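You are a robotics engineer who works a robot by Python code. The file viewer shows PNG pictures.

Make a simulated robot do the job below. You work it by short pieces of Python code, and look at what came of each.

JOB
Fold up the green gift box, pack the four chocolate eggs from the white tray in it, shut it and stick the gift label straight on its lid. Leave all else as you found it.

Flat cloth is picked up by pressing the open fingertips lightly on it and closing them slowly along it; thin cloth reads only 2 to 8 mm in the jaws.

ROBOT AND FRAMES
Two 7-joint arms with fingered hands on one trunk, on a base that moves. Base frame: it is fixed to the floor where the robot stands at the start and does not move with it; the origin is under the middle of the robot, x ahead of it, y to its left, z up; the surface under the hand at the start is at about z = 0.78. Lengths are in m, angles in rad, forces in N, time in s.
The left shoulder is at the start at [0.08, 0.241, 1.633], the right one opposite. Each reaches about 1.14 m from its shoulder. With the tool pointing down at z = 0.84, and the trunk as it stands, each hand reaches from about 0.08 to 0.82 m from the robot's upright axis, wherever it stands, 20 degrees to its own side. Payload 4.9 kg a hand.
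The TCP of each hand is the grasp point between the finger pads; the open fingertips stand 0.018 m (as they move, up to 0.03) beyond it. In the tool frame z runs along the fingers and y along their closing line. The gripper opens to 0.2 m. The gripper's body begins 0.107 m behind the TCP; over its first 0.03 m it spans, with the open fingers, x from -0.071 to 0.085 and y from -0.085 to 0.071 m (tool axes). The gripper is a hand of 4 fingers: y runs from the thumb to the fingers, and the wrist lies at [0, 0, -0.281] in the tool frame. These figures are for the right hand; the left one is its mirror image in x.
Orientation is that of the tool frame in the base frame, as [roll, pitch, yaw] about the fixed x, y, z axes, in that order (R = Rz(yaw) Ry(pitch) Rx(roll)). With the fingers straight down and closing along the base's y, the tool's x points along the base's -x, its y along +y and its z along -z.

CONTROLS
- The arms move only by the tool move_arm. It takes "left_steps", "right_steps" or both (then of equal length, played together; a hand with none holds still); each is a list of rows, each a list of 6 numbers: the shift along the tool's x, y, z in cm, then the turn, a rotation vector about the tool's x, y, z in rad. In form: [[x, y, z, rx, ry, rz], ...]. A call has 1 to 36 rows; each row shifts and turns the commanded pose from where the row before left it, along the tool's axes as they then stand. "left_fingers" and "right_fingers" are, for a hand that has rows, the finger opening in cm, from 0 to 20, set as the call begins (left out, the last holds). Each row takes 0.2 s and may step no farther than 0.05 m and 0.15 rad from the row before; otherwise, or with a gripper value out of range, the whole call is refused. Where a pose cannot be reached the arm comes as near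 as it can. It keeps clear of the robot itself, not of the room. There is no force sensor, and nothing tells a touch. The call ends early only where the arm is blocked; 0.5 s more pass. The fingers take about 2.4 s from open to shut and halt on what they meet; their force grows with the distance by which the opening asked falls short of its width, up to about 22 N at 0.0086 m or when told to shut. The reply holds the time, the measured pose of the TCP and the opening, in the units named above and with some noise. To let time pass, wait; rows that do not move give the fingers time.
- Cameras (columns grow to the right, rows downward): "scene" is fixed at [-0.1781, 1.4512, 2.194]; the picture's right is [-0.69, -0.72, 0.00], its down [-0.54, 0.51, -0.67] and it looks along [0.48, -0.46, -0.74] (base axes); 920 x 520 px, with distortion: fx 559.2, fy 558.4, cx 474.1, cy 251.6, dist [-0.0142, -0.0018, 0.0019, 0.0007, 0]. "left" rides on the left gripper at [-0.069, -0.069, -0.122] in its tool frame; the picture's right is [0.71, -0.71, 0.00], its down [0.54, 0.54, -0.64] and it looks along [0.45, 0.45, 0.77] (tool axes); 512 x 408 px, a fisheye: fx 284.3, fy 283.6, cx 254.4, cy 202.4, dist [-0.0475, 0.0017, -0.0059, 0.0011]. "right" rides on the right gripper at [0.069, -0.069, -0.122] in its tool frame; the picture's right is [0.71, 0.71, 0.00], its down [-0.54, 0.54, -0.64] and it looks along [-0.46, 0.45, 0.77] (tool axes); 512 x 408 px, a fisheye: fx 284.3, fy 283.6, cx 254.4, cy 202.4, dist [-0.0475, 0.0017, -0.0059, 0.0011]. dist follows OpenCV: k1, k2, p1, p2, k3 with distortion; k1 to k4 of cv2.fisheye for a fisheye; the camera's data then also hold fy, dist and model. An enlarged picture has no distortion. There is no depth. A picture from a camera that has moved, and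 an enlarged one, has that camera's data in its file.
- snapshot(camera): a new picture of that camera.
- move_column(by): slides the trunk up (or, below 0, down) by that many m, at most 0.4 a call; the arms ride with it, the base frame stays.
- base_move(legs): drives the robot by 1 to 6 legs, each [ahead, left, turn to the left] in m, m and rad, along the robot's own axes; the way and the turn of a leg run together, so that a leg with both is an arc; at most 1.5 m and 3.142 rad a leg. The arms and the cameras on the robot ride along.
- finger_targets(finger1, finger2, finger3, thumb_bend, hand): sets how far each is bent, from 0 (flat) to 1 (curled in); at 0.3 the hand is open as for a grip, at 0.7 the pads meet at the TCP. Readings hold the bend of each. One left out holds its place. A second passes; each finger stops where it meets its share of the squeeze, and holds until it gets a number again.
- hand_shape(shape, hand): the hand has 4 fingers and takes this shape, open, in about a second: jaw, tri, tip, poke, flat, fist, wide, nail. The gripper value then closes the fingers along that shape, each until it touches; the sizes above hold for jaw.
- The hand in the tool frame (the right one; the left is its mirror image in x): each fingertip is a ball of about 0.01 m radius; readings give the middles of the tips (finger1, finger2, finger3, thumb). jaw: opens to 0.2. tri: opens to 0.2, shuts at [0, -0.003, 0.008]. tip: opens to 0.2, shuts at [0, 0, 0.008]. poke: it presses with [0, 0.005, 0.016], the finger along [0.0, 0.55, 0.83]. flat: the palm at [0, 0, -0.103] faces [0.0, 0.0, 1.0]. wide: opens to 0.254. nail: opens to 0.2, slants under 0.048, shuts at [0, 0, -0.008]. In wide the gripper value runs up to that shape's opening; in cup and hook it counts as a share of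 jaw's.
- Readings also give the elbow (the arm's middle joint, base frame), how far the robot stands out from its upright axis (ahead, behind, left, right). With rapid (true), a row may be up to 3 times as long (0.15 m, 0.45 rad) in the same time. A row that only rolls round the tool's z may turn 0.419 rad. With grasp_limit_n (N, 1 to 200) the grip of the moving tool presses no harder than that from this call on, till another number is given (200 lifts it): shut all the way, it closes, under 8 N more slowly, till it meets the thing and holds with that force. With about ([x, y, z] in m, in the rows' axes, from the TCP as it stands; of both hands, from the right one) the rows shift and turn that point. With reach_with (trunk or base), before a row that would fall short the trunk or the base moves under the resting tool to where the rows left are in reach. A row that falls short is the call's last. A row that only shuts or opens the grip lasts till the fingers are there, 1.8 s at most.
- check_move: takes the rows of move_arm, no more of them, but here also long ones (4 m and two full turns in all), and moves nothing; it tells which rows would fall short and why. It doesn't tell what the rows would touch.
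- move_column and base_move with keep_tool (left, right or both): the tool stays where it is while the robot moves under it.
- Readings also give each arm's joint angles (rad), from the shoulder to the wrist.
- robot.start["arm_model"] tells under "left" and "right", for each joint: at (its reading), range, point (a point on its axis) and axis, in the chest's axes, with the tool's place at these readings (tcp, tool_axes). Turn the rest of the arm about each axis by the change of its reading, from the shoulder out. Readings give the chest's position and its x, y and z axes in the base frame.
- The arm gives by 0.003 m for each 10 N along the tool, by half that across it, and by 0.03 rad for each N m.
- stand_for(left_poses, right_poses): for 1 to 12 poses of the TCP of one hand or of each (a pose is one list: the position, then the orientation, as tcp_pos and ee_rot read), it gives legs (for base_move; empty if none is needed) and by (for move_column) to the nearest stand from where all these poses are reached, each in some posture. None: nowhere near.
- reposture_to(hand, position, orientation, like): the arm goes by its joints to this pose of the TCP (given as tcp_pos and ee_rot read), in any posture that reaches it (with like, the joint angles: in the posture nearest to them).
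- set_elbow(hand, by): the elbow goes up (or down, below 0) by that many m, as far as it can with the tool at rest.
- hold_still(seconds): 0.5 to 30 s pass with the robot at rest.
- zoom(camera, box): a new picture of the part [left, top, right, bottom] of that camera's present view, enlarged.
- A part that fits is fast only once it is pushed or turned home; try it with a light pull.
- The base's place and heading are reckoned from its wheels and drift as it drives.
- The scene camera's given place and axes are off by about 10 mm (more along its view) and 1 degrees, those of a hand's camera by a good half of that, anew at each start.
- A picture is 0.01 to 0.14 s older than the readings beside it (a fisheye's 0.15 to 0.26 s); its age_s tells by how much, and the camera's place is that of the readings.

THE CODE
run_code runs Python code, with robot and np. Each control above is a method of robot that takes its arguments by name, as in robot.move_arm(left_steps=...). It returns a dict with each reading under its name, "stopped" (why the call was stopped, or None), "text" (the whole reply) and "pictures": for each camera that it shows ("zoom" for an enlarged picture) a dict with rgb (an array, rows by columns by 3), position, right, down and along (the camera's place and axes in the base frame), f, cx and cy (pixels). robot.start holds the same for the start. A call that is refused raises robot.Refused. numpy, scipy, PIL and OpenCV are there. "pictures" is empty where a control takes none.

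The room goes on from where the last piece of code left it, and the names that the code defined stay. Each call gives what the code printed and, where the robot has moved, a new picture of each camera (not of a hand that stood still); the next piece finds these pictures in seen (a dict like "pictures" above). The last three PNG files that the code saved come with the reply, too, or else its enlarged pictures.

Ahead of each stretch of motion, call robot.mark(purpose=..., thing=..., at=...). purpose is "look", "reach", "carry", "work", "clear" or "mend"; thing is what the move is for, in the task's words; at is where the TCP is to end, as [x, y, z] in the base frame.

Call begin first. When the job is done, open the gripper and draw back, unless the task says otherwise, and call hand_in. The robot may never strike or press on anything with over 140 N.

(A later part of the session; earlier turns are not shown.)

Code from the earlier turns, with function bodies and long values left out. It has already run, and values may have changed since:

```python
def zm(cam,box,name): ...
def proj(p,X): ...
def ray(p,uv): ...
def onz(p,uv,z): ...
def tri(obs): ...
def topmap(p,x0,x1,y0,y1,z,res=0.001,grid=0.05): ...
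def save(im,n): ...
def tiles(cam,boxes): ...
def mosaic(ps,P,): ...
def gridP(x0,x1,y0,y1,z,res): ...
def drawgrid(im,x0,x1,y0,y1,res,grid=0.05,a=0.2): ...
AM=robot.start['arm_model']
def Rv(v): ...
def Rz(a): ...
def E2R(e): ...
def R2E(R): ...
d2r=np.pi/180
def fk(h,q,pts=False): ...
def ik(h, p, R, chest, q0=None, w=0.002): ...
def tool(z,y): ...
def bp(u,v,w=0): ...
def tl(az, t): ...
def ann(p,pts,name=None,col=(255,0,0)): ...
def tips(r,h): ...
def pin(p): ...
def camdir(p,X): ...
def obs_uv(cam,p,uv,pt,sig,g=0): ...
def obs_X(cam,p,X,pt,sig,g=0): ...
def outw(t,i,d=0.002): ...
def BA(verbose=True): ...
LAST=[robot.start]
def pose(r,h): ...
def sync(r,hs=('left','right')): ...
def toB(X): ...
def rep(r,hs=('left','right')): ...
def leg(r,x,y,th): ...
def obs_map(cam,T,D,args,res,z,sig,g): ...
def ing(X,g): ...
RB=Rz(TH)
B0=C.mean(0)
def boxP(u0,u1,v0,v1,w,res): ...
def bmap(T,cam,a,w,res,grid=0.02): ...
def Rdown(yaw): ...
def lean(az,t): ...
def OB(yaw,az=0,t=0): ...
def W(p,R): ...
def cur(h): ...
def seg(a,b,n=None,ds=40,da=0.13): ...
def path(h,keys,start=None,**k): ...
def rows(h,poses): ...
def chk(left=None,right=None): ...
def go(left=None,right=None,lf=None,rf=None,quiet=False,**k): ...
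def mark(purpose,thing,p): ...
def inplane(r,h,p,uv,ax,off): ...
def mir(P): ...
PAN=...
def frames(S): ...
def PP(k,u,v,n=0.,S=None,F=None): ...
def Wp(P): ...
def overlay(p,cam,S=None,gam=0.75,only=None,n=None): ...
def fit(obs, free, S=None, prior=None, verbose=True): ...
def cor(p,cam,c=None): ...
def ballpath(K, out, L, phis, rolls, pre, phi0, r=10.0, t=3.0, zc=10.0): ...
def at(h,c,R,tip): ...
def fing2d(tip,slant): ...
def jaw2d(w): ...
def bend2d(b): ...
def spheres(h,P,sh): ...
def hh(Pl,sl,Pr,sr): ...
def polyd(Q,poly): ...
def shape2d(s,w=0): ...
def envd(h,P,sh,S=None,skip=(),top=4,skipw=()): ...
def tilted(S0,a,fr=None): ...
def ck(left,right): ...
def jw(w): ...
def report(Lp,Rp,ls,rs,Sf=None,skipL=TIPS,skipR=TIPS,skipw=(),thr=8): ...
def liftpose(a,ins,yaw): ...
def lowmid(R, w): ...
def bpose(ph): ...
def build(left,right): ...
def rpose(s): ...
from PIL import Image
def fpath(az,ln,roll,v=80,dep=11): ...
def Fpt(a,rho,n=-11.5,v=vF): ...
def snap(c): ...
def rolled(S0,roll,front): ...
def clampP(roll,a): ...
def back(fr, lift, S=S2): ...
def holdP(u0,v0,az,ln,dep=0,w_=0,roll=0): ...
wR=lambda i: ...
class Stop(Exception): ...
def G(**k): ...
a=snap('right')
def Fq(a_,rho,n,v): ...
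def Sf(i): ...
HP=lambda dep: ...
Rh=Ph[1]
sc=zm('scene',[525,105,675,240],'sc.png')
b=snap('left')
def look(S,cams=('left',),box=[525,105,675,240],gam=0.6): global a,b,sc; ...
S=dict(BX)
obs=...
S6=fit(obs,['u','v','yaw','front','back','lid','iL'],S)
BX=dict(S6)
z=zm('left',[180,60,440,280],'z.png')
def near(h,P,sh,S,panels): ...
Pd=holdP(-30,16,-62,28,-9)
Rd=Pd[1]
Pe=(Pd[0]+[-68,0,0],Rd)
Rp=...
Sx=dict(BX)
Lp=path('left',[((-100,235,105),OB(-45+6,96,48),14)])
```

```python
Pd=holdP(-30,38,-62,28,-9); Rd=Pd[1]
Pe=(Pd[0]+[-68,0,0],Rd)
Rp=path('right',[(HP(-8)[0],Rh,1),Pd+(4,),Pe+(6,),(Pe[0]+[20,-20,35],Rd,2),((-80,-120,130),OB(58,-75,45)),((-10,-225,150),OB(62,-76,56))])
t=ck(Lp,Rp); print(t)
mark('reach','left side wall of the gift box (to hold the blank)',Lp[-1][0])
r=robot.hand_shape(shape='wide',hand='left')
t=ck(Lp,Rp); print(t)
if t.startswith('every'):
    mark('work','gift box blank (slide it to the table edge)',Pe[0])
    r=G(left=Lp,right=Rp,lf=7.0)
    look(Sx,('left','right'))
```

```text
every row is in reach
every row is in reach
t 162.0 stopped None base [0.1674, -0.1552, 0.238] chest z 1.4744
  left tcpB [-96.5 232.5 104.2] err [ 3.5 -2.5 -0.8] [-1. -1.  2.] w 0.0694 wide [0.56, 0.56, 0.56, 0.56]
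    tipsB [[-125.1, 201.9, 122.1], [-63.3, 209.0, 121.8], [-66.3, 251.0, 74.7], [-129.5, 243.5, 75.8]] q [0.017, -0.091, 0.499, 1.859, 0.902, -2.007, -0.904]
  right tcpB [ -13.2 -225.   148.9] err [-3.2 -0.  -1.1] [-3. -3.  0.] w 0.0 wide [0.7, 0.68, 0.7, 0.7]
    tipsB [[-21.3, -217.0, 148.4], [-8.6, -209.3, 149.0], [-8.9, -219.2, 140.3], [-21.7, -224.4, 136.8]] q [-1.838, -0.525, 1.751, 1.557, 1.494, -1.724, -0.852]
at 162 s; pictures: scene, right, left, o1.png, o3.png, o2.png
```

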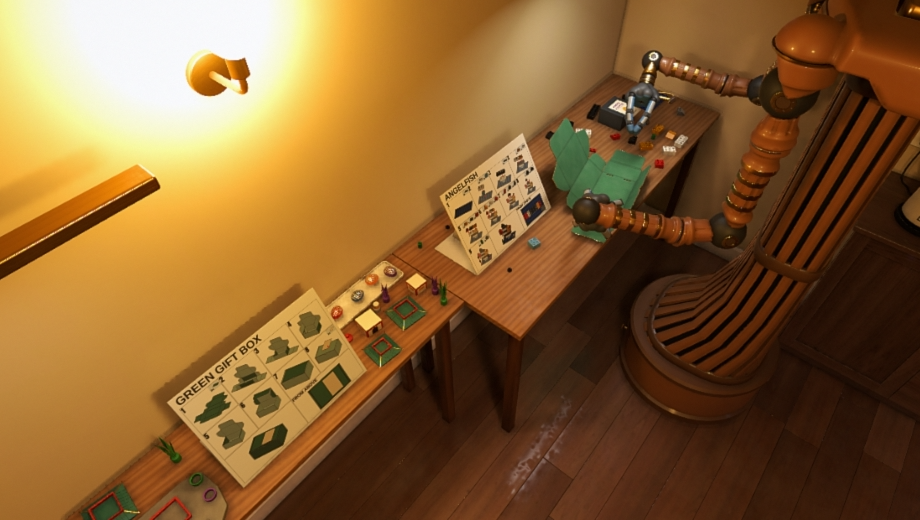

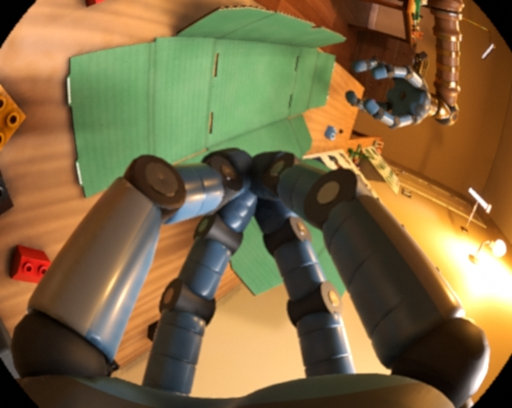

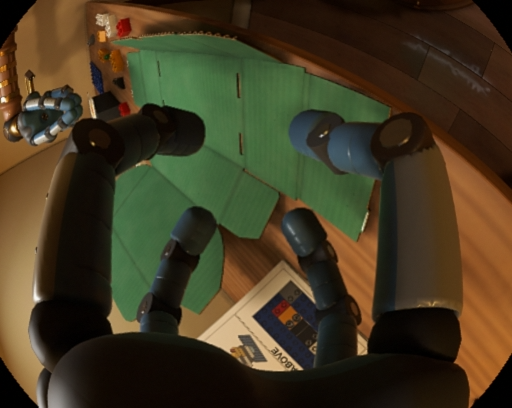

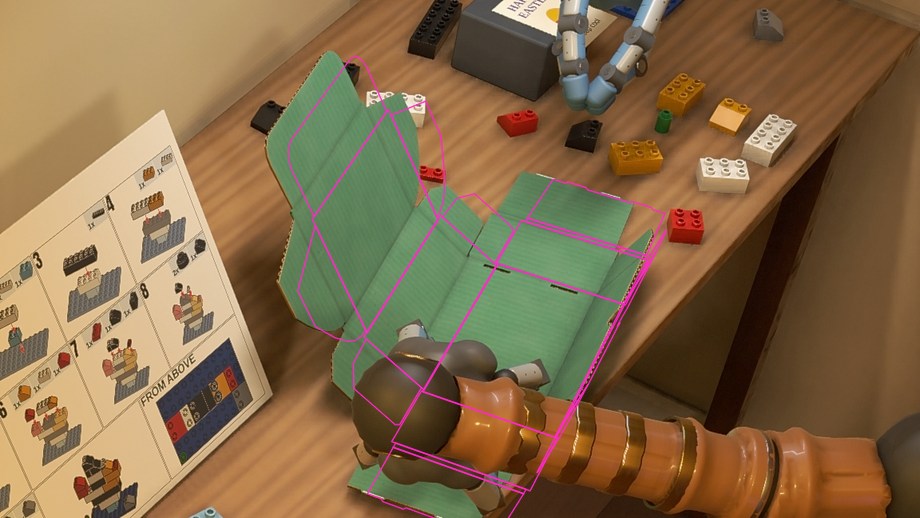

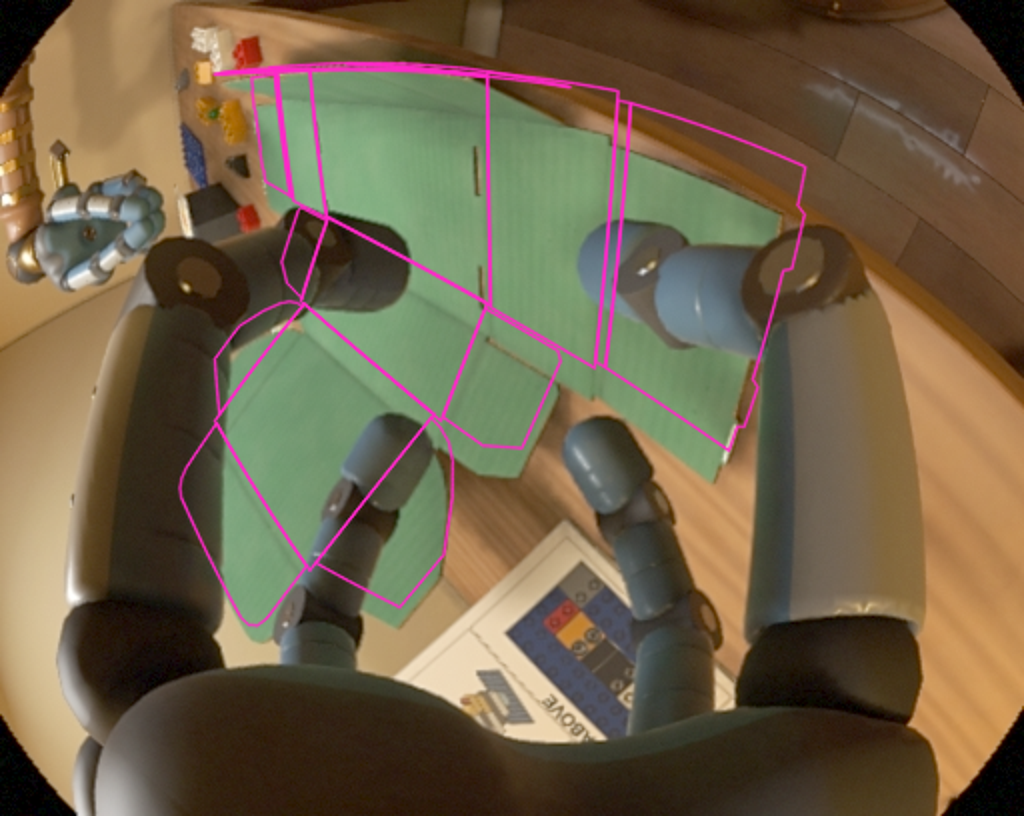

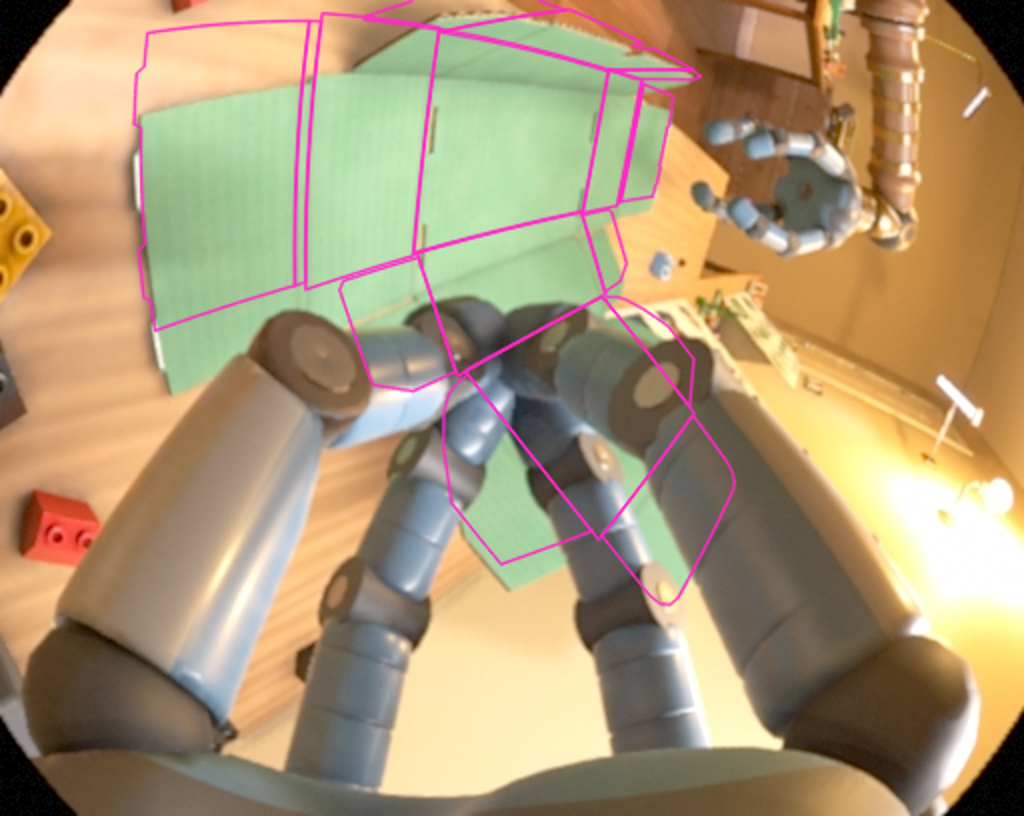

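```python
obs=[('left',b,(476/2,171/2),'base',(-35,102,1.5)),('left',b,(610/2,136/2),'oL',(-67.5,186.5,1.5)),('left',b,(594/2,400/2),'oL',(67.5,186.5,1.5)),('left',b,(715/2,482/2),'iL',(60.5,269,1.5)),('left',b,(782/2,213/2),'iL',(-60.5,269,1.5)),
('left',b,(519/2,477/2),'eBL',(126,167,0)),('left',b,(399/2,628/2),'dL',(243,166.5,0)),
('right',a,(141/2,116/2),'iR',(-60.5,-269,1.5)),('right',a,(172/2,394/2),'iR',(60.5,-269,1.5)),('right',a,(432/2,130/2),'base',(-35,-102,1.5)),('right',a,(510/2,590/2),'dR',(243,-166.5,0)),
('right',a,(436/2,16/2),'eFR',(-126,-167,0)),('right',a,(692/2,79/2),'eFL',(-126,167,0)),('scene',sc,(652,230),'eFR',(-126,-167,0)),('scene',sc,(496,269),'base',(35,-102,1.5)),('scene',sc,(563,289),'base',(-35,-102,1.5))]
S7=fit(obs,['u','v','yaw','front','back','lid','iL'],Sx)
Image.fromarray(overlay(sc,'scene',S7)).save('o1.png')
Image.fromarray(overlay(a,'right',S7)).resize((1024,816)).save('o2.png')
Image.fromarray(overlay(b,'left',S7,gam=0.5)).resize((1024,816)).save('o3.png')
for v_ in (150,186,230,269):
    p=PP('oL' if v_<190 else 'iL',-67.5 if v_<190 else -62,v_,S=S7); print(p.round(0),'overhang',round(-160+0.085*p[1]-p[0]))
```

```text
{'u': -51.4, 'v': 5.5, 'yaw': 7.8, 'front': 61.9, 'back': 34.9, 'lid': 25.3, 'iL': 9.6} res [1.9 1.1 0.2 1.3 0.8 1.6 1.7 1.1 0.7 0.3 0.7 0.8 6.1 0.9 1.6 1.8]
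[-139.  145.    2.] overhang -9
[-143.  181.    2.] overhang -1
[-144.  225.    8.] overhang 3
[-149.  263.   14.] overhang 11
at 162 s; pictures: o1.png, o2.png, o3.png
```

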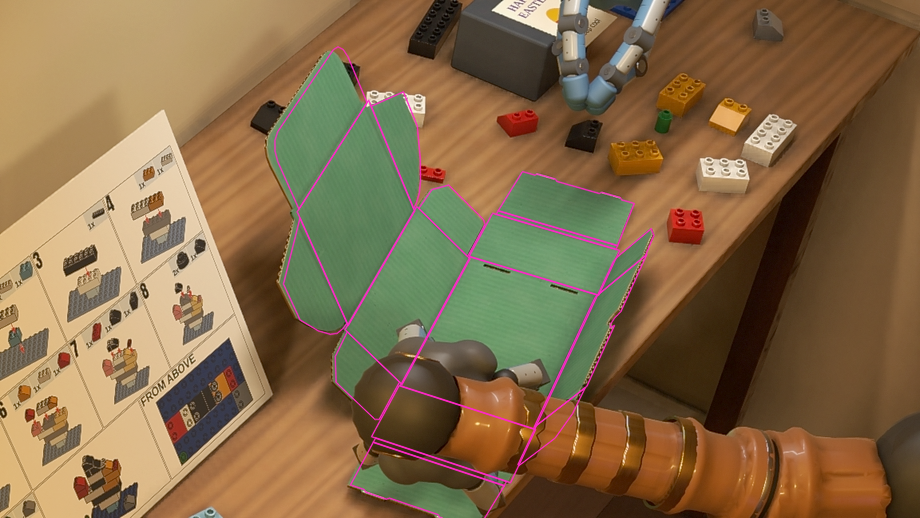

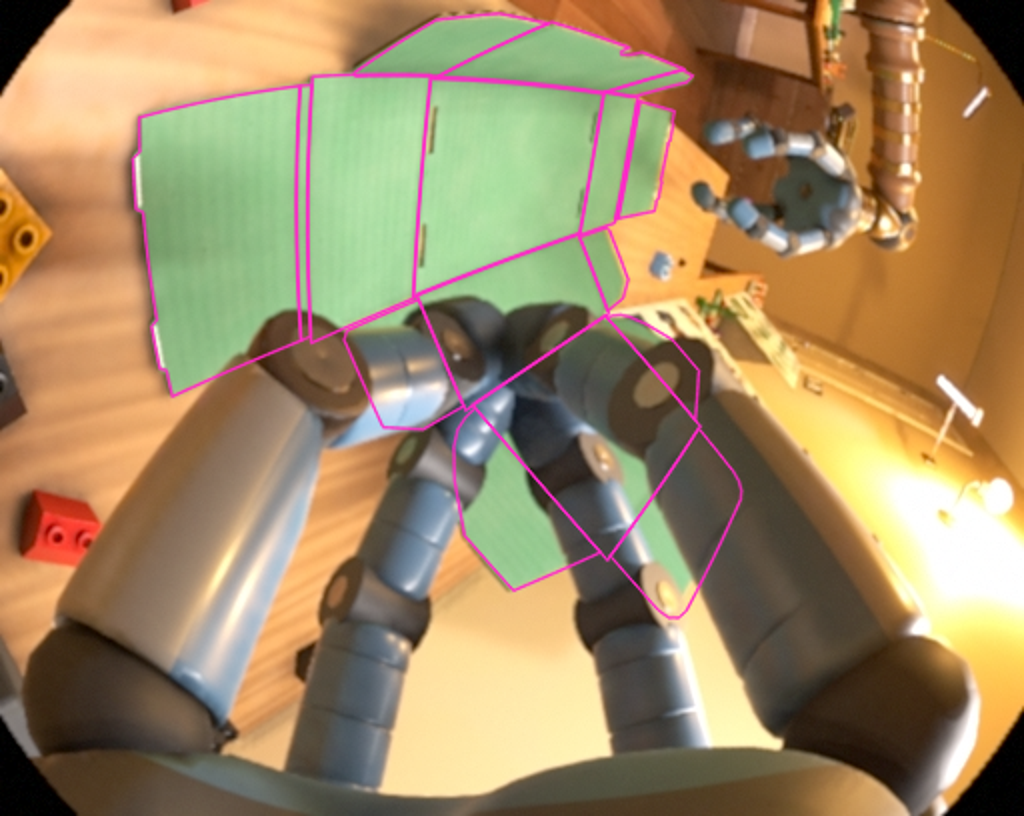

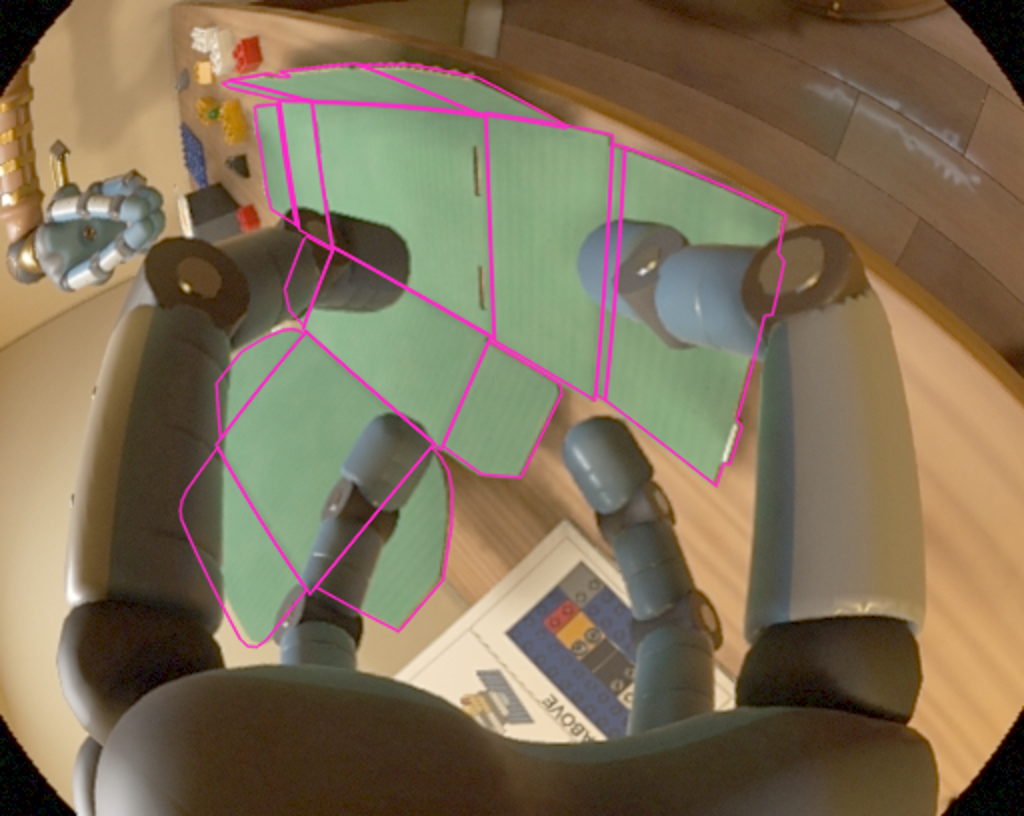

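```python
BX=dict(S7); YB=BX['yaw']
def St(**k): S=dict(BX); S.update(k); return S
def push(B,phi,d,az,ln,v0=-50,gap=0,yw=None):
    S=St(back=B,lid=phi); R=OB((45+(az+90) if yw is None else yw)+YB,az+YB,ln)
    for n in np.arange(110,0,-1.):
        P=(PP('lid',144.5+d,v0,-n,S=S),R); c=near('right',P,jw(0),S,['lid','dR','back','eBR','tuck'])
        if c[0]<=gap: return P,c,S
states=[(35,25,100,-68,72),(42,34,100,-69,72),(54,38,96,-72,71),(66,40,88,-75,70),(78,40,76,-78,69),(90,40,62,-80,68),(101,39,48,-82,67),(111,38,36,-83,66),(120,37,28,-84,65)]
PS=[push(*s) for s in states]
for P,c,S in PS: print(P[0].round(0),c,[e for e in envd('right',P,jw(0),S,(),8) if e[2] in('table','WALL','BRICK','DISP','front','eFR')][:2])
Pin,_,_=push(*states[0],gap=14)
Pout=(Pin[0]+[4,-150,12],Pin[1])
Rp=path('right',[((75,-235,160),OB(66+YB,-72+YB,64)),Pout,Pin])
report(None,Rp,jw(70),jw(0),skipR=(),thr=12)
RLh=OB(-45+YB,90+YB,48)
LH=lambda dep: at('left',PP('base',7,232,13.5-dep),RLh,lowmid(RLh,70))
Lp=path('left',[(LH(-14)[0],RLh,4),(LH(6)[0],RLh,3)])
print(ck(Lp,Rp+[p[0] for p in PS]))
for P,c,S in PS[3:]: print(near('left',LH(0),jw(70),S,['lid','dL','eBL','eFL','tuck']))
```

```text
[180. -13. 106.] (-0.4, 'f1p', 'lid', array([276., -95., -15.])) [(-3.9, 'wrist', 'WALL'), (60.9, 'palm', 'BRICK')]
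[145. -18. 140.] (-0.8, 'f1p', 'tuck', array([286., -95., -14.])) [(35.0, 'wrist', 'WALL'), (106.9, 'palm', 'BRICK')]
[ 98. -25. 162.] (-0.1, 'f1p', 'tuck', array([289., -93., -15.])) [(94.1, 'wrist', 'WALL'), (126.7, 'palm', 'BRICK')]
[ 63. -29. 167.] (-0.7, 'thp', 'dR', array([ 223., -113.,  -14.])) [(131.3, 'palm', 'BRICK')]
[ 37. -33. 164.] (-0.7, 'thp', 'dR', array([ 218., -113.,  -14.])) [(132.2, 'palm', 'BRICK')]
[ 13. -36. 153.] (-0.7, 'thp', 'dR', array([ 211., -112.,  -14.])) [(124.7, 'f3m', 'table')]
[ -4. -38. 140.] (-0.1, 'thp', 'dR', array([ 204., -111.,  -15.])) [(112.0, 'f3m', 'table')]
[-18. -40. 125.] (-0.7, 'thp', 'dR', array([ 197., -111.,  -14.])) [(97.2, 'thp', 'eFR'), (97.3, 'thp', 'front')]
[-29. -42. 112.] (-0.9, 'thm', 'lid', array([185., -73., -13.])) [(80.0, 'thp', 'eFR'), (80.2, 'thp', 'front')]
5 [('R', 1.7, 'wrist', 'WALL')]
6 [('R', -32.6, 'wrist', 'WALL')]
7 [('R', -28.4, 'wrist', 'WALL')]
8 [('R', -24.2, 'wrist', 'WALL')]
9 [('R', -20.0, 'wrist', 'WALL')]
10 [('R', -15.8, 'wrist', 'WALL')]
rows 11
right hand would fall short: row 1, 2, 3, 4, 5, 6, 7, 8, 9, 10, 11 (row 1: joint 1 at its end (1 is at the shoulder); short by 0.022 m and 0.07 rad; another posture of the arm reaches the last pose; with reach_with the robot looks for a place from which the ro
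(40.1, 'f2m', 'dL', array([193., 212.,  25.]))
(31.7, 'f2d', 'eBL', array([129., 192.,  37.]))
(22.6, 'f2d', 'eBL', array([136., 192.,  23.]))
(16.5, 'f2dT', 'eBL', array([131., 189.,  16.]))
(13.2, 'f2dT', 'eBL', array([133., 189.,   4.]))
(13.5, 'f2dT', 'eBL', array([133., 189.,  -6.]))
at 162 s; pictures: scene
```

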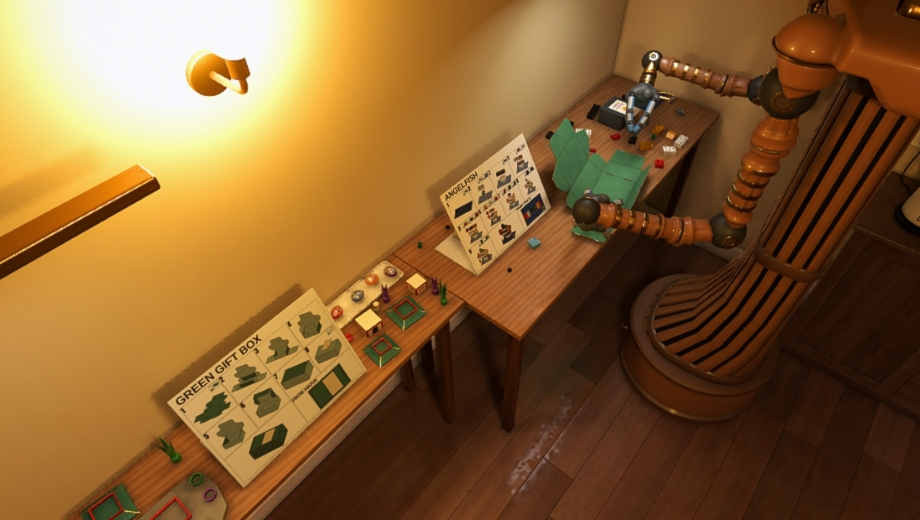

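```python
r=LAST[0]; print(r['right_elbow'],r['left_elbow']); print(np.round(AM['right']['range'],2).tolist()); print(np.round(AM['left']['range'],2).tolist())
def chest(r=None):
    r=r or LAST[0]; return (*r['chest position'],r['robot x, y, heading'][2])
def IK(h,P,q0,w=0.002):
    q,e1,e2=ik(h,B0+RB@(P[0]/1000),RB@P[1],chest(),np.array(q0),w); T,RT,Pts=fk(h,q,True); c=chest(); el=Rz(c[3])@Pts[3]+np.array(c[:3])
    return q.round(2),round(e1*1000,1),round(e2,3),(toB(el)*1000).round(0)
qn=r['right_joint angles']; qold=[0.494,0.536,-0.522,0.922,1.449,-1.714,-1.808]
print(IK('right',cur('right'),qn)); print(IK('right',cur('right'),qold)); print(IK('right',cur('right'),(np.array(qn)+qold)/2))
states=[(35,25,88,-81,80),(42,34,90,-81,78),(54,38,88,-82,75),(66,40,82,-83,72),(78,40,72,-84,70),(90,40,60,-85,68),(101,39,48,-86,67),(111,38,36,-87,66),(120,37,28,-87,65)]
PS=[push(*s,v0=-58) for s in states]
for P,c,S in PS: print(P[0].round(0),c,[e for e in envd('right',P,jw(0),S,(),8) if e[2] in('table','WALL','BRICK','DISP','front','eFR')][:1]); print('    ',IK('right',P,qn),IK('right',P,qold))
```

```text
[0.4461, -0.5529, 1.0905] [0.1778, 0.118, 1.0271]
[[-1.87, 1.87], [-1.15, 2.16], [-2.57, 2.57], [0.03, 2.57], [-2.86, 2.86], [-2.01, 2.01], [-3.0, 3.0]]
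[[-1.87, 1.87], [-1.15, 2.16], [-2.57, 2.57], [0.03, 2.57], [-2.86, 2.86], [-2.01, 2.01], [-3.0, 3.0]]
(array([-1.85, -0.53,  1.76,  1.53,  1.51, -1.72, -0.86]), np.float64(0.0), np.float64(0.0), array([-368., -475.,  316.]))
(array([ 0.99,  0.3 , -0.81,  1.53,  1.21, -2.  , -0.92]), np.float64(0.0), np.float64(0.0), array([-361., -377.,  278.]))
(array([ 0.99,  0.3 , -0.81,  1.53,  1.21, -2.  , -0.92]), np.float64(0.1), np.float64(0.0), array([-361., -377.,  277.]))
[182. -21.  92.] (0.0, 'f1p', 'dR', array([ 259., -120.,  -15.])) [(40.6, 'palm', 'BRICK')]
     (array([-1.86, -0.37,  1.57,  1.44,  1.72, -1.18, -0.9 ]), np.float64(144.0), np.float64(0.418), array([-388., -405.,  280.])) (array([ 0.09,  0.84, -0.45,  0.19,  1.66, -1.61, -1.38]), np.float64(31.6), np.float64(0.098), array([-117., -275.,  426.]))
[150. -25. 129.] (-0.7, 'f1p', 'dR', array([ 270., -102.,  -14.])) [(75.8, 'wrist', 'WALL')]
     (array([-1.86, -0.4 ,  1.57,  1.5 ,  1.72, -1.23, -0.85]), np.float64(120.7), np.float64(0.357), array([-384., -415.,  284.])) (array([ 0.09,  0.86, -0.42,  0.2 ,  1.61, -1.69, -1.37]), np.float64(3.3), np.float64(0.01), array([-112., -276.,  433.]))
[105. -32. 154.] (-0.7, 'thp', 'dR', array([ 213., -117.,  -14.])) [(105.7, 'palm', 'BRICK')]
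     (array([-1.86, -0.42,  1.57,  1.55,  1.7 , -1.29, -0.8 ]), np.float64(89.5), np.float64(0.269), array([-382., -423.,  287.])) (array([ 0.33,  0.54, -0.53,  0.93,  1.55, -1.69, -0.98]), np.float64(0.0), np.float64(0.0), array([-221., -324.,  331.]))
[ 74. -36. 164.] (-0.7, 'thp', 'dR', array([ 217., -118.,  -14.])) [(122.6, 'palm', 'BRICK')]
     (array([-1.86, -0.42,  1.57,  1.58,  1.66, -1.33, -0.75]), np.float64(68.4), np.float64(0.208), array([-381., -426.,  289.])) (array([ 0.41,  0.42, -0.55,  1.17,  1.47, -1.71, -0.86]), np.float64(0.0), np.float64(0.0), array([-268., -326.,  303.]))
[ 45. -40. 163.] (-0.9, 'thp', 'dR', array([ 216., -118.,  -14.])) [(129.2, 'palm', 'BRICK')]
     (array([-1.86, -0.42,  1.57,  1.6 ,  1.63, -1.37, -0.73]), np.float64(49.7), np.float64(0.152), array([-382., -424.,  288.])) (array([ 0.46,  0.33, -0.55,  1.32,  1.39, -1.74, -0.81]), np.float64(0.0), np.float64(0.0), array([-305., -320.,  285.]))
[ 18. -44. 154.] (-0.8, 'thp', 'dR', array([ 213., -118.,  -14.])) [(125.7, 'f3m', 'table')]
     (array([-1.86, -0.41,  1.57,  1.6 ,  1.58, -1.4 , -0.72]), np.float64(32.6), np.float64(0.1), array([-383., -420.,  286.])) (array([ 0.5 ,  0.24, -0.54,  1.43,  1.32, -1.76, -0.79]), np.float64(0.0), np.float64(0.0), array([-339., -310.,  271.]))
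[ -1. -46. 142.] (-0.8, 'thp', 'dR', array([ 207., -117.,  -14.])) [(113.6, 'f3m', 'table')]
     (array([-1.86, -0.39,  1.57,  1.59,  1.56, -1.43, -0.73]), np.float64(19.9), np.float64(0.061), array([-384., -415.,  284.])) (array([ 0.52,  0.18, -0.52,  1.48,  1.27, -1.78, -0.79]), np.float64(0.0), np.float64(0.0), array([-363., -300.,  263.]))
[-16. -48. 127.] (-0.8, 'thp', 'dR', array([ 201., -117.,  -14.])) [(95.2, 'thp', 'eFR')]
     (array([-1.86, -0.38,  1.57,  1.57,  1.53, -1.44, -0.74]), np.float64(10.5), np.float64(0.032), array([-386., -409.,  281.])) (array([ 0.53,  0.13, -0.51,  1.51,  1.22, -1.78, -0.81]), np.float64(0.0), np.float64(0.0), array([-382., -292.,  258.]))
[-28. -50. 113.] (-0.8, 'thp', 'dR', array([ 197., -117.,  -14.])) [(78.0, 'thp', 'eFR')]
     (array([-1.86, -0.37,  1.57,  1.55,  1.5 , -1.46, -0.76]), np.float64(4.4), np.float64(0.014), array([-388., -403.,  279.])) (array([ 0.54,  0.1 , -0.5 ,  1.52,  1.18, -1.79, -0.84]), np.float64(0.0), np.float64(0.0), array([-394., -286.,  255.]))
at 162 s; pictures: none, as the robot has not moved
```

```python
def hook(B,phi,az,ln,d=170,v0=-20,gap=0):
    S=St(back=B,lid=phi); R=OB(45+(az+90)+YB,az+YB,ln)
    for n in np.arange(110,-5,-1.):
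        P=(PP('lid',144.5+d,v0,-n,S=S),R); c=near('right',P,jw(0),S,['lid','dR','back','eBR','tuck'])
        if c[0]<=gap: return P,c,S
for az,ln in ((-90,45),(-75,45),(-70,55),(-80,60)):
    P,c,S=hook(35,25,az,ln); print(az,ln,P[0].round(0),c,envd('right',P,jw(0),S,(),6)[-3:],IK('right',P,qold))
for via in [((-20,-90,200),OB(50,-95,42)),((0,-40,220),OB(50,-95,45)),((-30,-20,200),OB(50,-95,45))]:
    P,c,S=hook(35,25,-75,50,gap=15)
    Rp=path('right',[via,((120,-40,275),OB(55,-85,50)),(P[0]+[10,0,50],P[1]),P])
    print(via[0],ck(None,Rp))
```

```text
-90 45 [231.  24. 155.] (-0.1, 'f1p', 'tuck', array([358., -40., -11.])) [(55.3, 'palm', 'WALL'), (118.5, 'f1m', 'dL'), (133.3, 'f3d', 'table')] (array([ 0.13,  0.76, -0.57,  0.87,  1.17, -1.44, -0.68]), np.float64(0.0), np.float64(0.0), array([-140., -282.,  398.]))
-75 45 [225.  23. 158.] (-0.0, 'f1p', 'tuck', array([349., -38., -15.])) [(53.7, 'thp', 'dR'), (119.0, 'f1d', 'dL'), (136.8, 'f3d', 'table')] (array([ 0.03,  0.96, -0.62,  0.5 ,  1.28, -1.53, -1.01]), np.float64(0.0), np.float64(0.0), array([ -89., -245.,  468.]))
-70 55 [220.  22. 161.] (-0.3, 'f1p', 'tuck', array([350., -50., -15.])) [(52.9, 'thp', 'dR'), (118.4, 'f1dT', 'dL'), (137.7, 'thm', 'table')] (array([-0.03,  1.06, -0.65,  0.19,  1.49, -1.58, -1.26]), np.float64(13.2), np.float64(0.041), array([ -70., -221.,  507.]))
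-80 60 [224.  23. 159.] (-0.5, 'f1p', 'tuck', array([355., -63., -13.])) [(45.6, 'thp', 'dR'), (120.1, 'f1dT', 'dL'), (133.2, 'f3m', 'table')] (array([-0.01,  1.01, -0.51,  0.2 ,  1.48, -1.52, -1.21]), np.float64(3.8), np.float64(0.012), array([ -77., -235.,  491.]))
(-20, -90, 200) right hand would fall short: row 5, 6, 7, 8, 9, 10, 11, 12, 13, 14 (row 5: joint 1 at its end (1 is at the shoulder); short by 0.012 m and 0.017 rad; the last pose is in reach with the trunk moved by -0.05 m; with reach_with the robot looks for a place from wh
(0, -40, 220) right hand would fall short: row 5, 6, 7, 8, 9, 10, 11, 12, 13, 14 (row 5: joint 1 at its end (1 is at the shoulder); short by 0.037 m and 0.07 rad; the last pose is in reach with the trunk moved by -0.05 m; with reach_with the robot looks for a place from whi
(-30, -20, 200) right hand would fall short: row 17, 18 (row 17: the arm is stretched; short by 0.026 m and 0.0 rad; the last pose is in reach with the trunk moved by -0.05 m; with reach_with the robot looks for a place from which the rows are in reach)
at 162 s; pictures: scene
```

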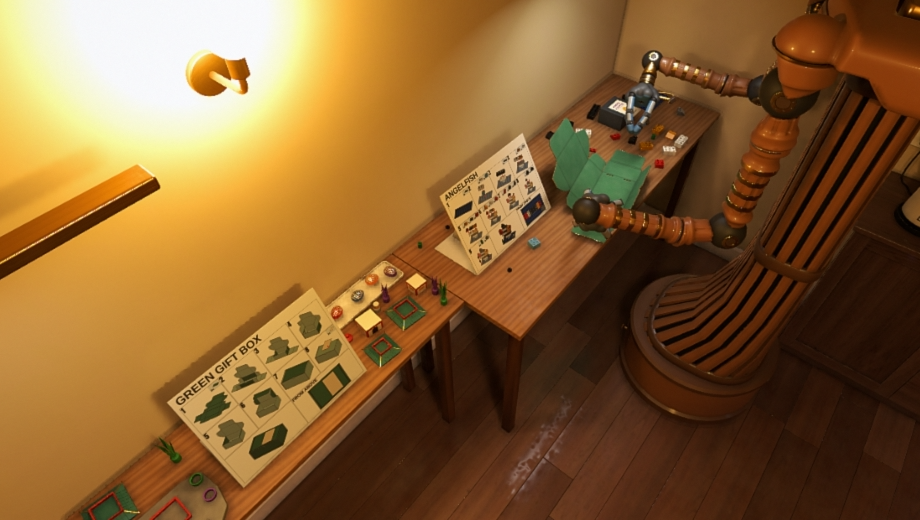

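```python
WO=60
def strad(B,phi,fw,ln=32,d=162,v0=-35,n=-12,w_=WO):
    S=St(back=B,lid=phi); R=Rz(YB*d2r)@Rv([0,-fw*d2r,0])@OB(45,-90,ln)
    r_=w_/2+10; A=np.array([[r_,0,8],[0,r_,8],[-r_,0,8],[0,-r_,8]]); Q=(A@R.T)@Rz(YB*d2r); i=np.argmax(Q[:,0]-Q[:,1])
    return at('right',PP('lid',144.5+d,v0,n,S=S),R,A[i]),S
sts=[(35,25,-5),(40,33,-2),(48,40,3),(58,43,9),(68,45,16),(79,46,23),(90,47,30),(101,48,37)]
PS=[strad(*s) for s in sts]
Pin,S_=strad(35,25,-5,n=-22); Pab,_=strad(35,25,-5,d=232,n=-22)
for P,S in [(Pab,S_),(Pin,S_)]+PS: print(P[0].round(0),envd('right',P,jw(WO),S,(),3),near('right',P,[jw(WO)[0],jaw2d(300),jaw2d(300),jw(WO)[0]],S,['tuck','lid'])[:3])
for via in [((-30,-20,200),OB(50,-95,45)),((-30,-50,200),OB(50,-100,40)),((-20,-70,210),OB(50,-105,38))]:
    Rp=path('right',[via,((90,-5,285),OB(53,-90,36)),Pab,Pin]+[p[0] for p in PS])
    print(via[0],len(Rp),ck(None,Rp))
```

```text
[188.  23. 260.] [(17.6, 'thdT', 'tuck'), (71.0, 'thdT', 'lid'), (91.3, 'wrist', 'WALL')] (17.6, 'thdT', 'tuck')
[153.  18. 200.] [(-3.7, 'f2d', 'tuck'), (18.0, 'thdT', 'lid'), (50.4, 'thm', 'dR')] (17.3, 'thdT', 'tuck')
[144.  17. 205.] [(-12.0, 'f2d', 'tuck'), (21.8, 'f3dT', 'lid'), (56.9, 'f3m', 'dR')] (27.3, 'thdT', 'tuck')
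[107.  12. 226.] [(-7.8, 'f2dT', 'tuck'), (21.8, 'f3dT', 'lid'), (56.5, 'f3m', 'dR')] (30.6, 'thdT', 'tuck')
[ 57.   5. 241.] [(-2.6, 'f2dT', 'tuck'), (21.8, 'f3dT', 'lid'), (55.8, 'f3m', 'dR')] (32.4, 'thdT', 'tuck')
[  7.  -2. 246.] [(-0.0, 'f3dT', 'tuck'), (21.8, 'f3dT', 'lid'), (55.1, 'f3m', 'dR')] (31.5, 'f1dT', 'tuck')
[-39.  -8. 241.] [(0.0, 'f3dT', 'tuck'), (21.8, 'f3dT', 'lid'), (54.5, 'f3m', 'dR')] (28.5, 'f1dT', 'tuck')
[-85. -14. 227.] [(0.0, 'f3dT', 'tuck'), (21.8, 'f3dT', 'lid'), (53.8, 'f3m', 'dR')] (25.1, 'f1dT', 'tuck')
[-128.  -20.  203.] [(0.0, 'f3dT', 'tuck'), (21.8, 'f3dT', 'lid'), (53.1, 'f3m', 'dR')] (21.5, 'f1dT', 'tuck')
[-165.  -25.  172.] [(0.0, 'f3dT', 'tuck'), (21.8, 'f3dT', 'lid'), (52.4, 'f3m', 'dR')] (18.2, 'f1dT', 'tuck')
(-30, -20, 200) 30 right hand would fall short: row 7 (row 7: joint 1 at its end (1 is at the shoulder); short by 0.027 m and 0.035 rad; another posture of the arm reaches the last pose; with reach_with the robot looks for a place from which the rows are in reach)
(-30, -50, 200) 29 every row is in reach
(-20, -70, 210) 29 right hand would fall short: row 6, 7, 8, 9, 10, 11, 12 (row 6: joint 1 at its end (1 is at the shoulder); short by 0.02 m and 0.017 rad; another posture of the arm reaches the last pose; with reach_with the robot looks for a place from which the rows are in r
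at 162 s; pictures: scene
```

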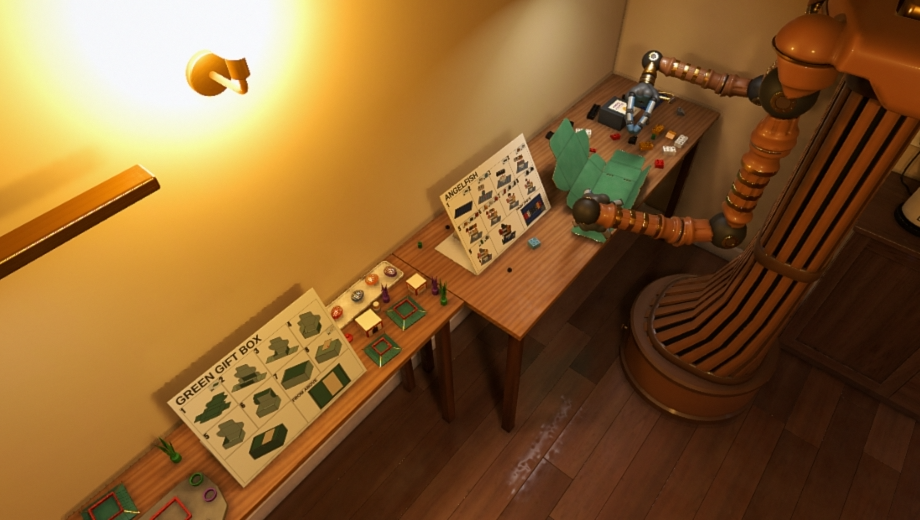

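```python
Pin,S_=strad(35,25,-7,n=-28); Pab,_=strad(35,25,-7,d=230,n=-28)
Rp=path('right',[((-30,-50,200),OB(50,-100,40)),((90,-5,285),OB(53,-90,36)),Pab,Pin+(3,)])
report(None,Rp,jw(70),jw(WO),skipR=(),thr=8)
Lp=path('left',[(LH(-14)[0],RLh,5),(LH(6)[0],RLh,3)])
t=ck(Lp,Rp); print(t,len(Rp))
if t.startswith('every'):
    mark('reach','lid of the gift box',Pin[0])
    r=G(left=Lp,right=Rp,rf=WO/10)
    look(BX,('right',))
```

```text
13 [('R', 7.2, 'f2dT', 'tuck')]
14 [('R', 4.1, 'f2d', 'tuck')]
rows 15
every row is in reach 15
t 168.9 stopped None base [0.1674, -0.1553, 0.238] chest z 1.4736
  left tcpB [-72.1 221.7  43.3] err [1.7 0.5 5.3] [ 8.  5. -4.] w 0.0691 wide [0.56, 0.56, 0.57, 0.56]
    tipsB [[-99.7, 190.2, 61.1], [-38.1, 198.8, 60.5], [-44.1, 240.4, 15.4], [-103.6, 232.4, 16.5]] q [-0.003, -0.063, 0.473, 1.695, 0.843, -1.868, -0.967]
  right tcpB [159.8  17.9 197.8] err [ 0.9 -0.9  0.2] [-0.  0. -3.] w 0.0591 wide [0.58, 0.58, 0.58, 0.58]
    tipsB [[130.3, 42.0, 208.6], [184.5, 48.9, 202.2], [186.7, 1.9, 173.4], [132.3, -5.2, 180.0]] q [-0.246, 0.604, 0.087, 1.276, 0.55, -1.911, -0.522]
at 169 s; pictures: scene, right, left, sc.png, o1.png, o2.png
```

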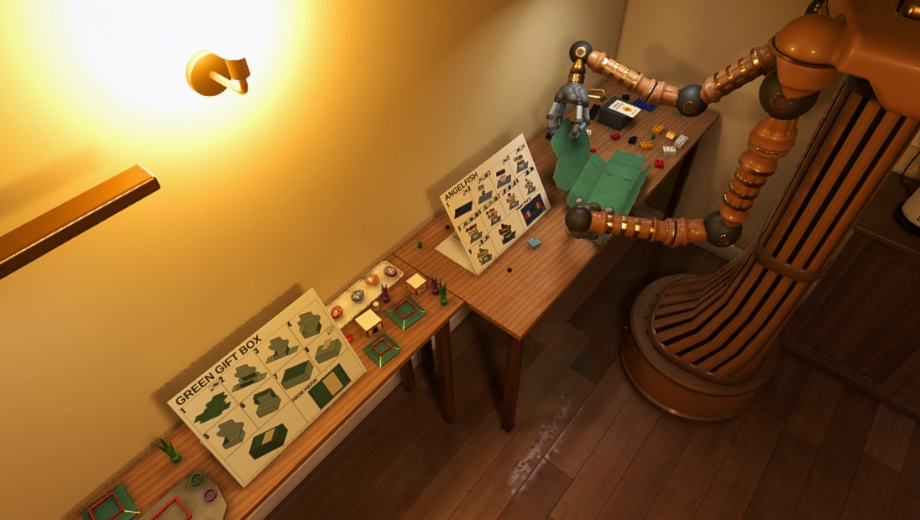

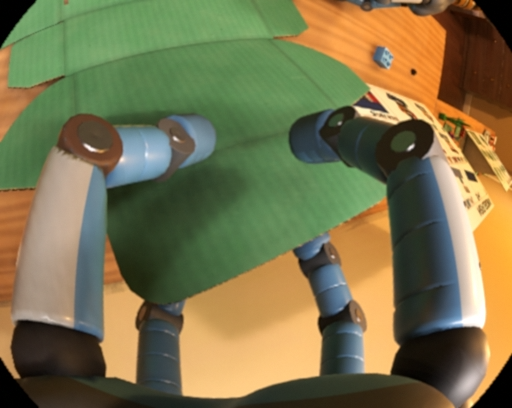

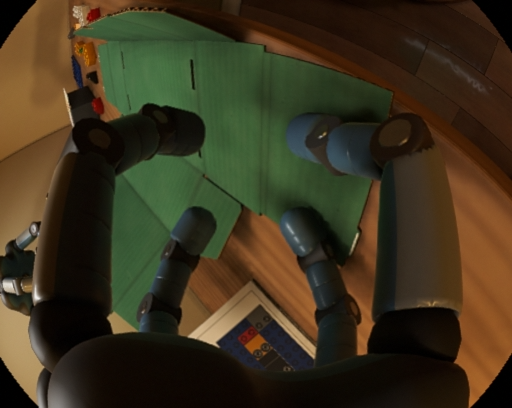

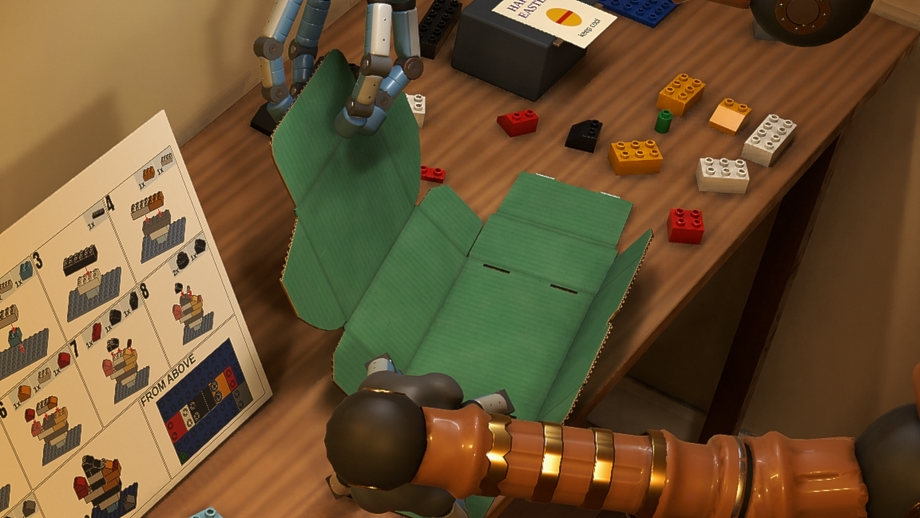

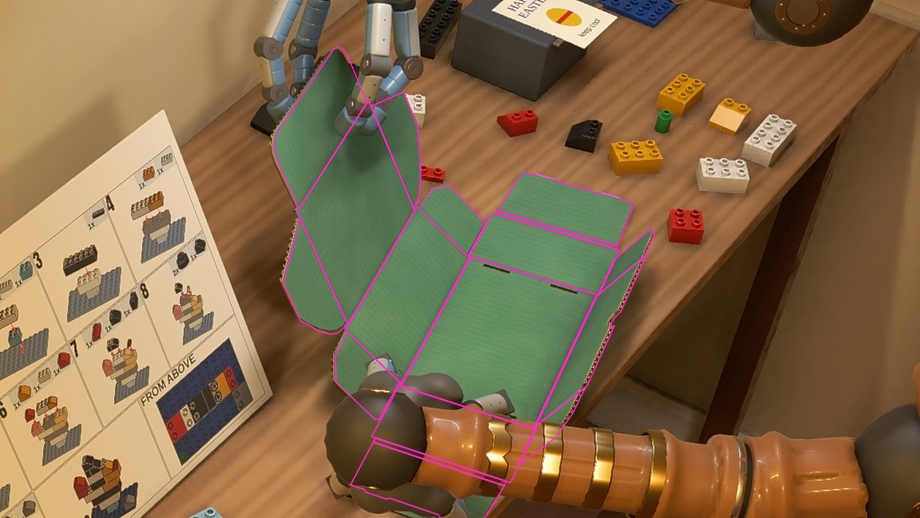

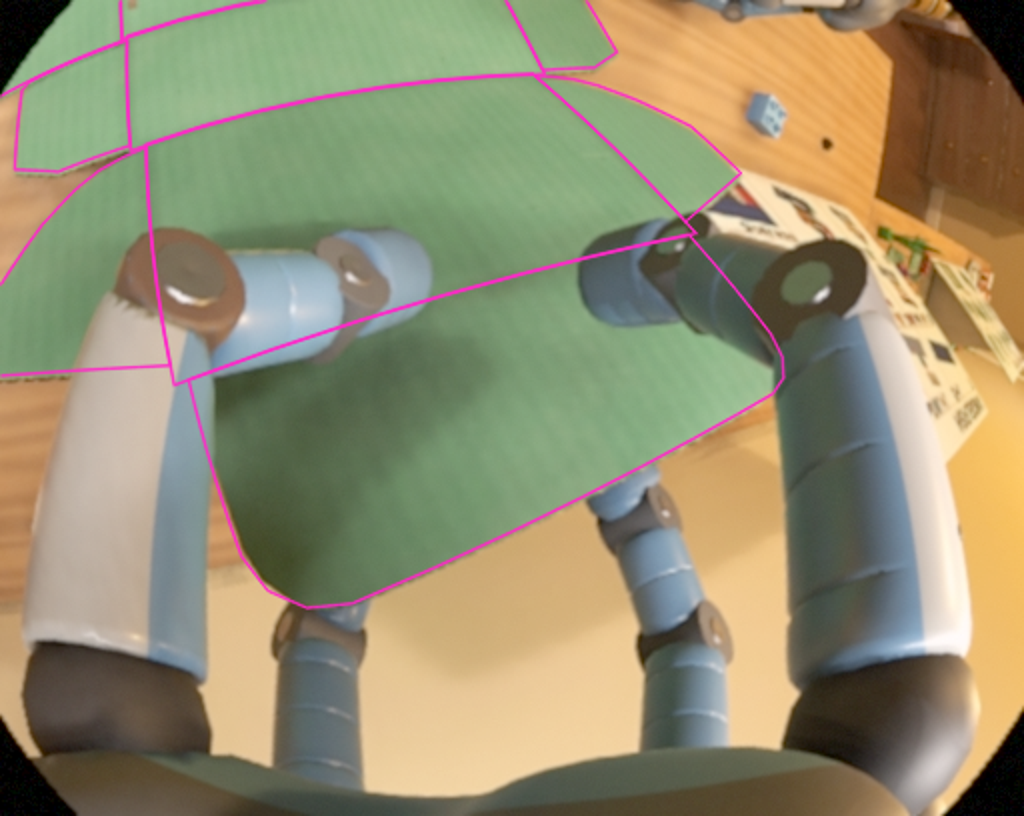

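```python
Rp=[p[0] for p in PS]
t=ck(None,Rp); print(t)
if t.startswith('every'):
    mark('work','back wall of the gift box',Rp[-1][0])
    r=G(right=Rp); rep(r,['left'])
    look(PS[-1][1],('right','left'))
```

```text
every row is in reach
t 172.8 stopped None base [0.1674, -0.1553, 0.238] chest z 1.4732
  right tcpB [-166.   -25.1  172.1] err [-1.   0.2 -0.1] [2. 2. 3.] w 0.059 wide [0.58, 0.58, 0.58, 0.58]
    tipsB [[-195.9, -1.2, 161.9], [-152.8, 4.8, 195.0], [-128.1, -39.6, 171.0], [-172.8, -45.4, 138.2]] q [-0.34, -0.578, -0.009, 2.403, 0.466, -1.136, -0.806]
t 172.8 stopped None base [0.1674, -0.1553, 0.238] chest z 1.4732
  left tcpB [-71.3 221.4  43.3] err [2.5 0.2 5.3] [ 5. -4.  1.] w 0.0702 wide [0.56, 0.56, 0.56, 0.56]
    tipsB [[-99.0, 189.9, 60.9], [-37.4, 198.7, 60.9], [-41.8, 240.8, 14.5], [-104.0, 233.7, 14.8]] q [-0.003, -0.061, 0.475, 1.691, 0.846, -1.862, -0.972]
at 173 s; pictures: scene, right, o1.png, o3.png, o2.png
```

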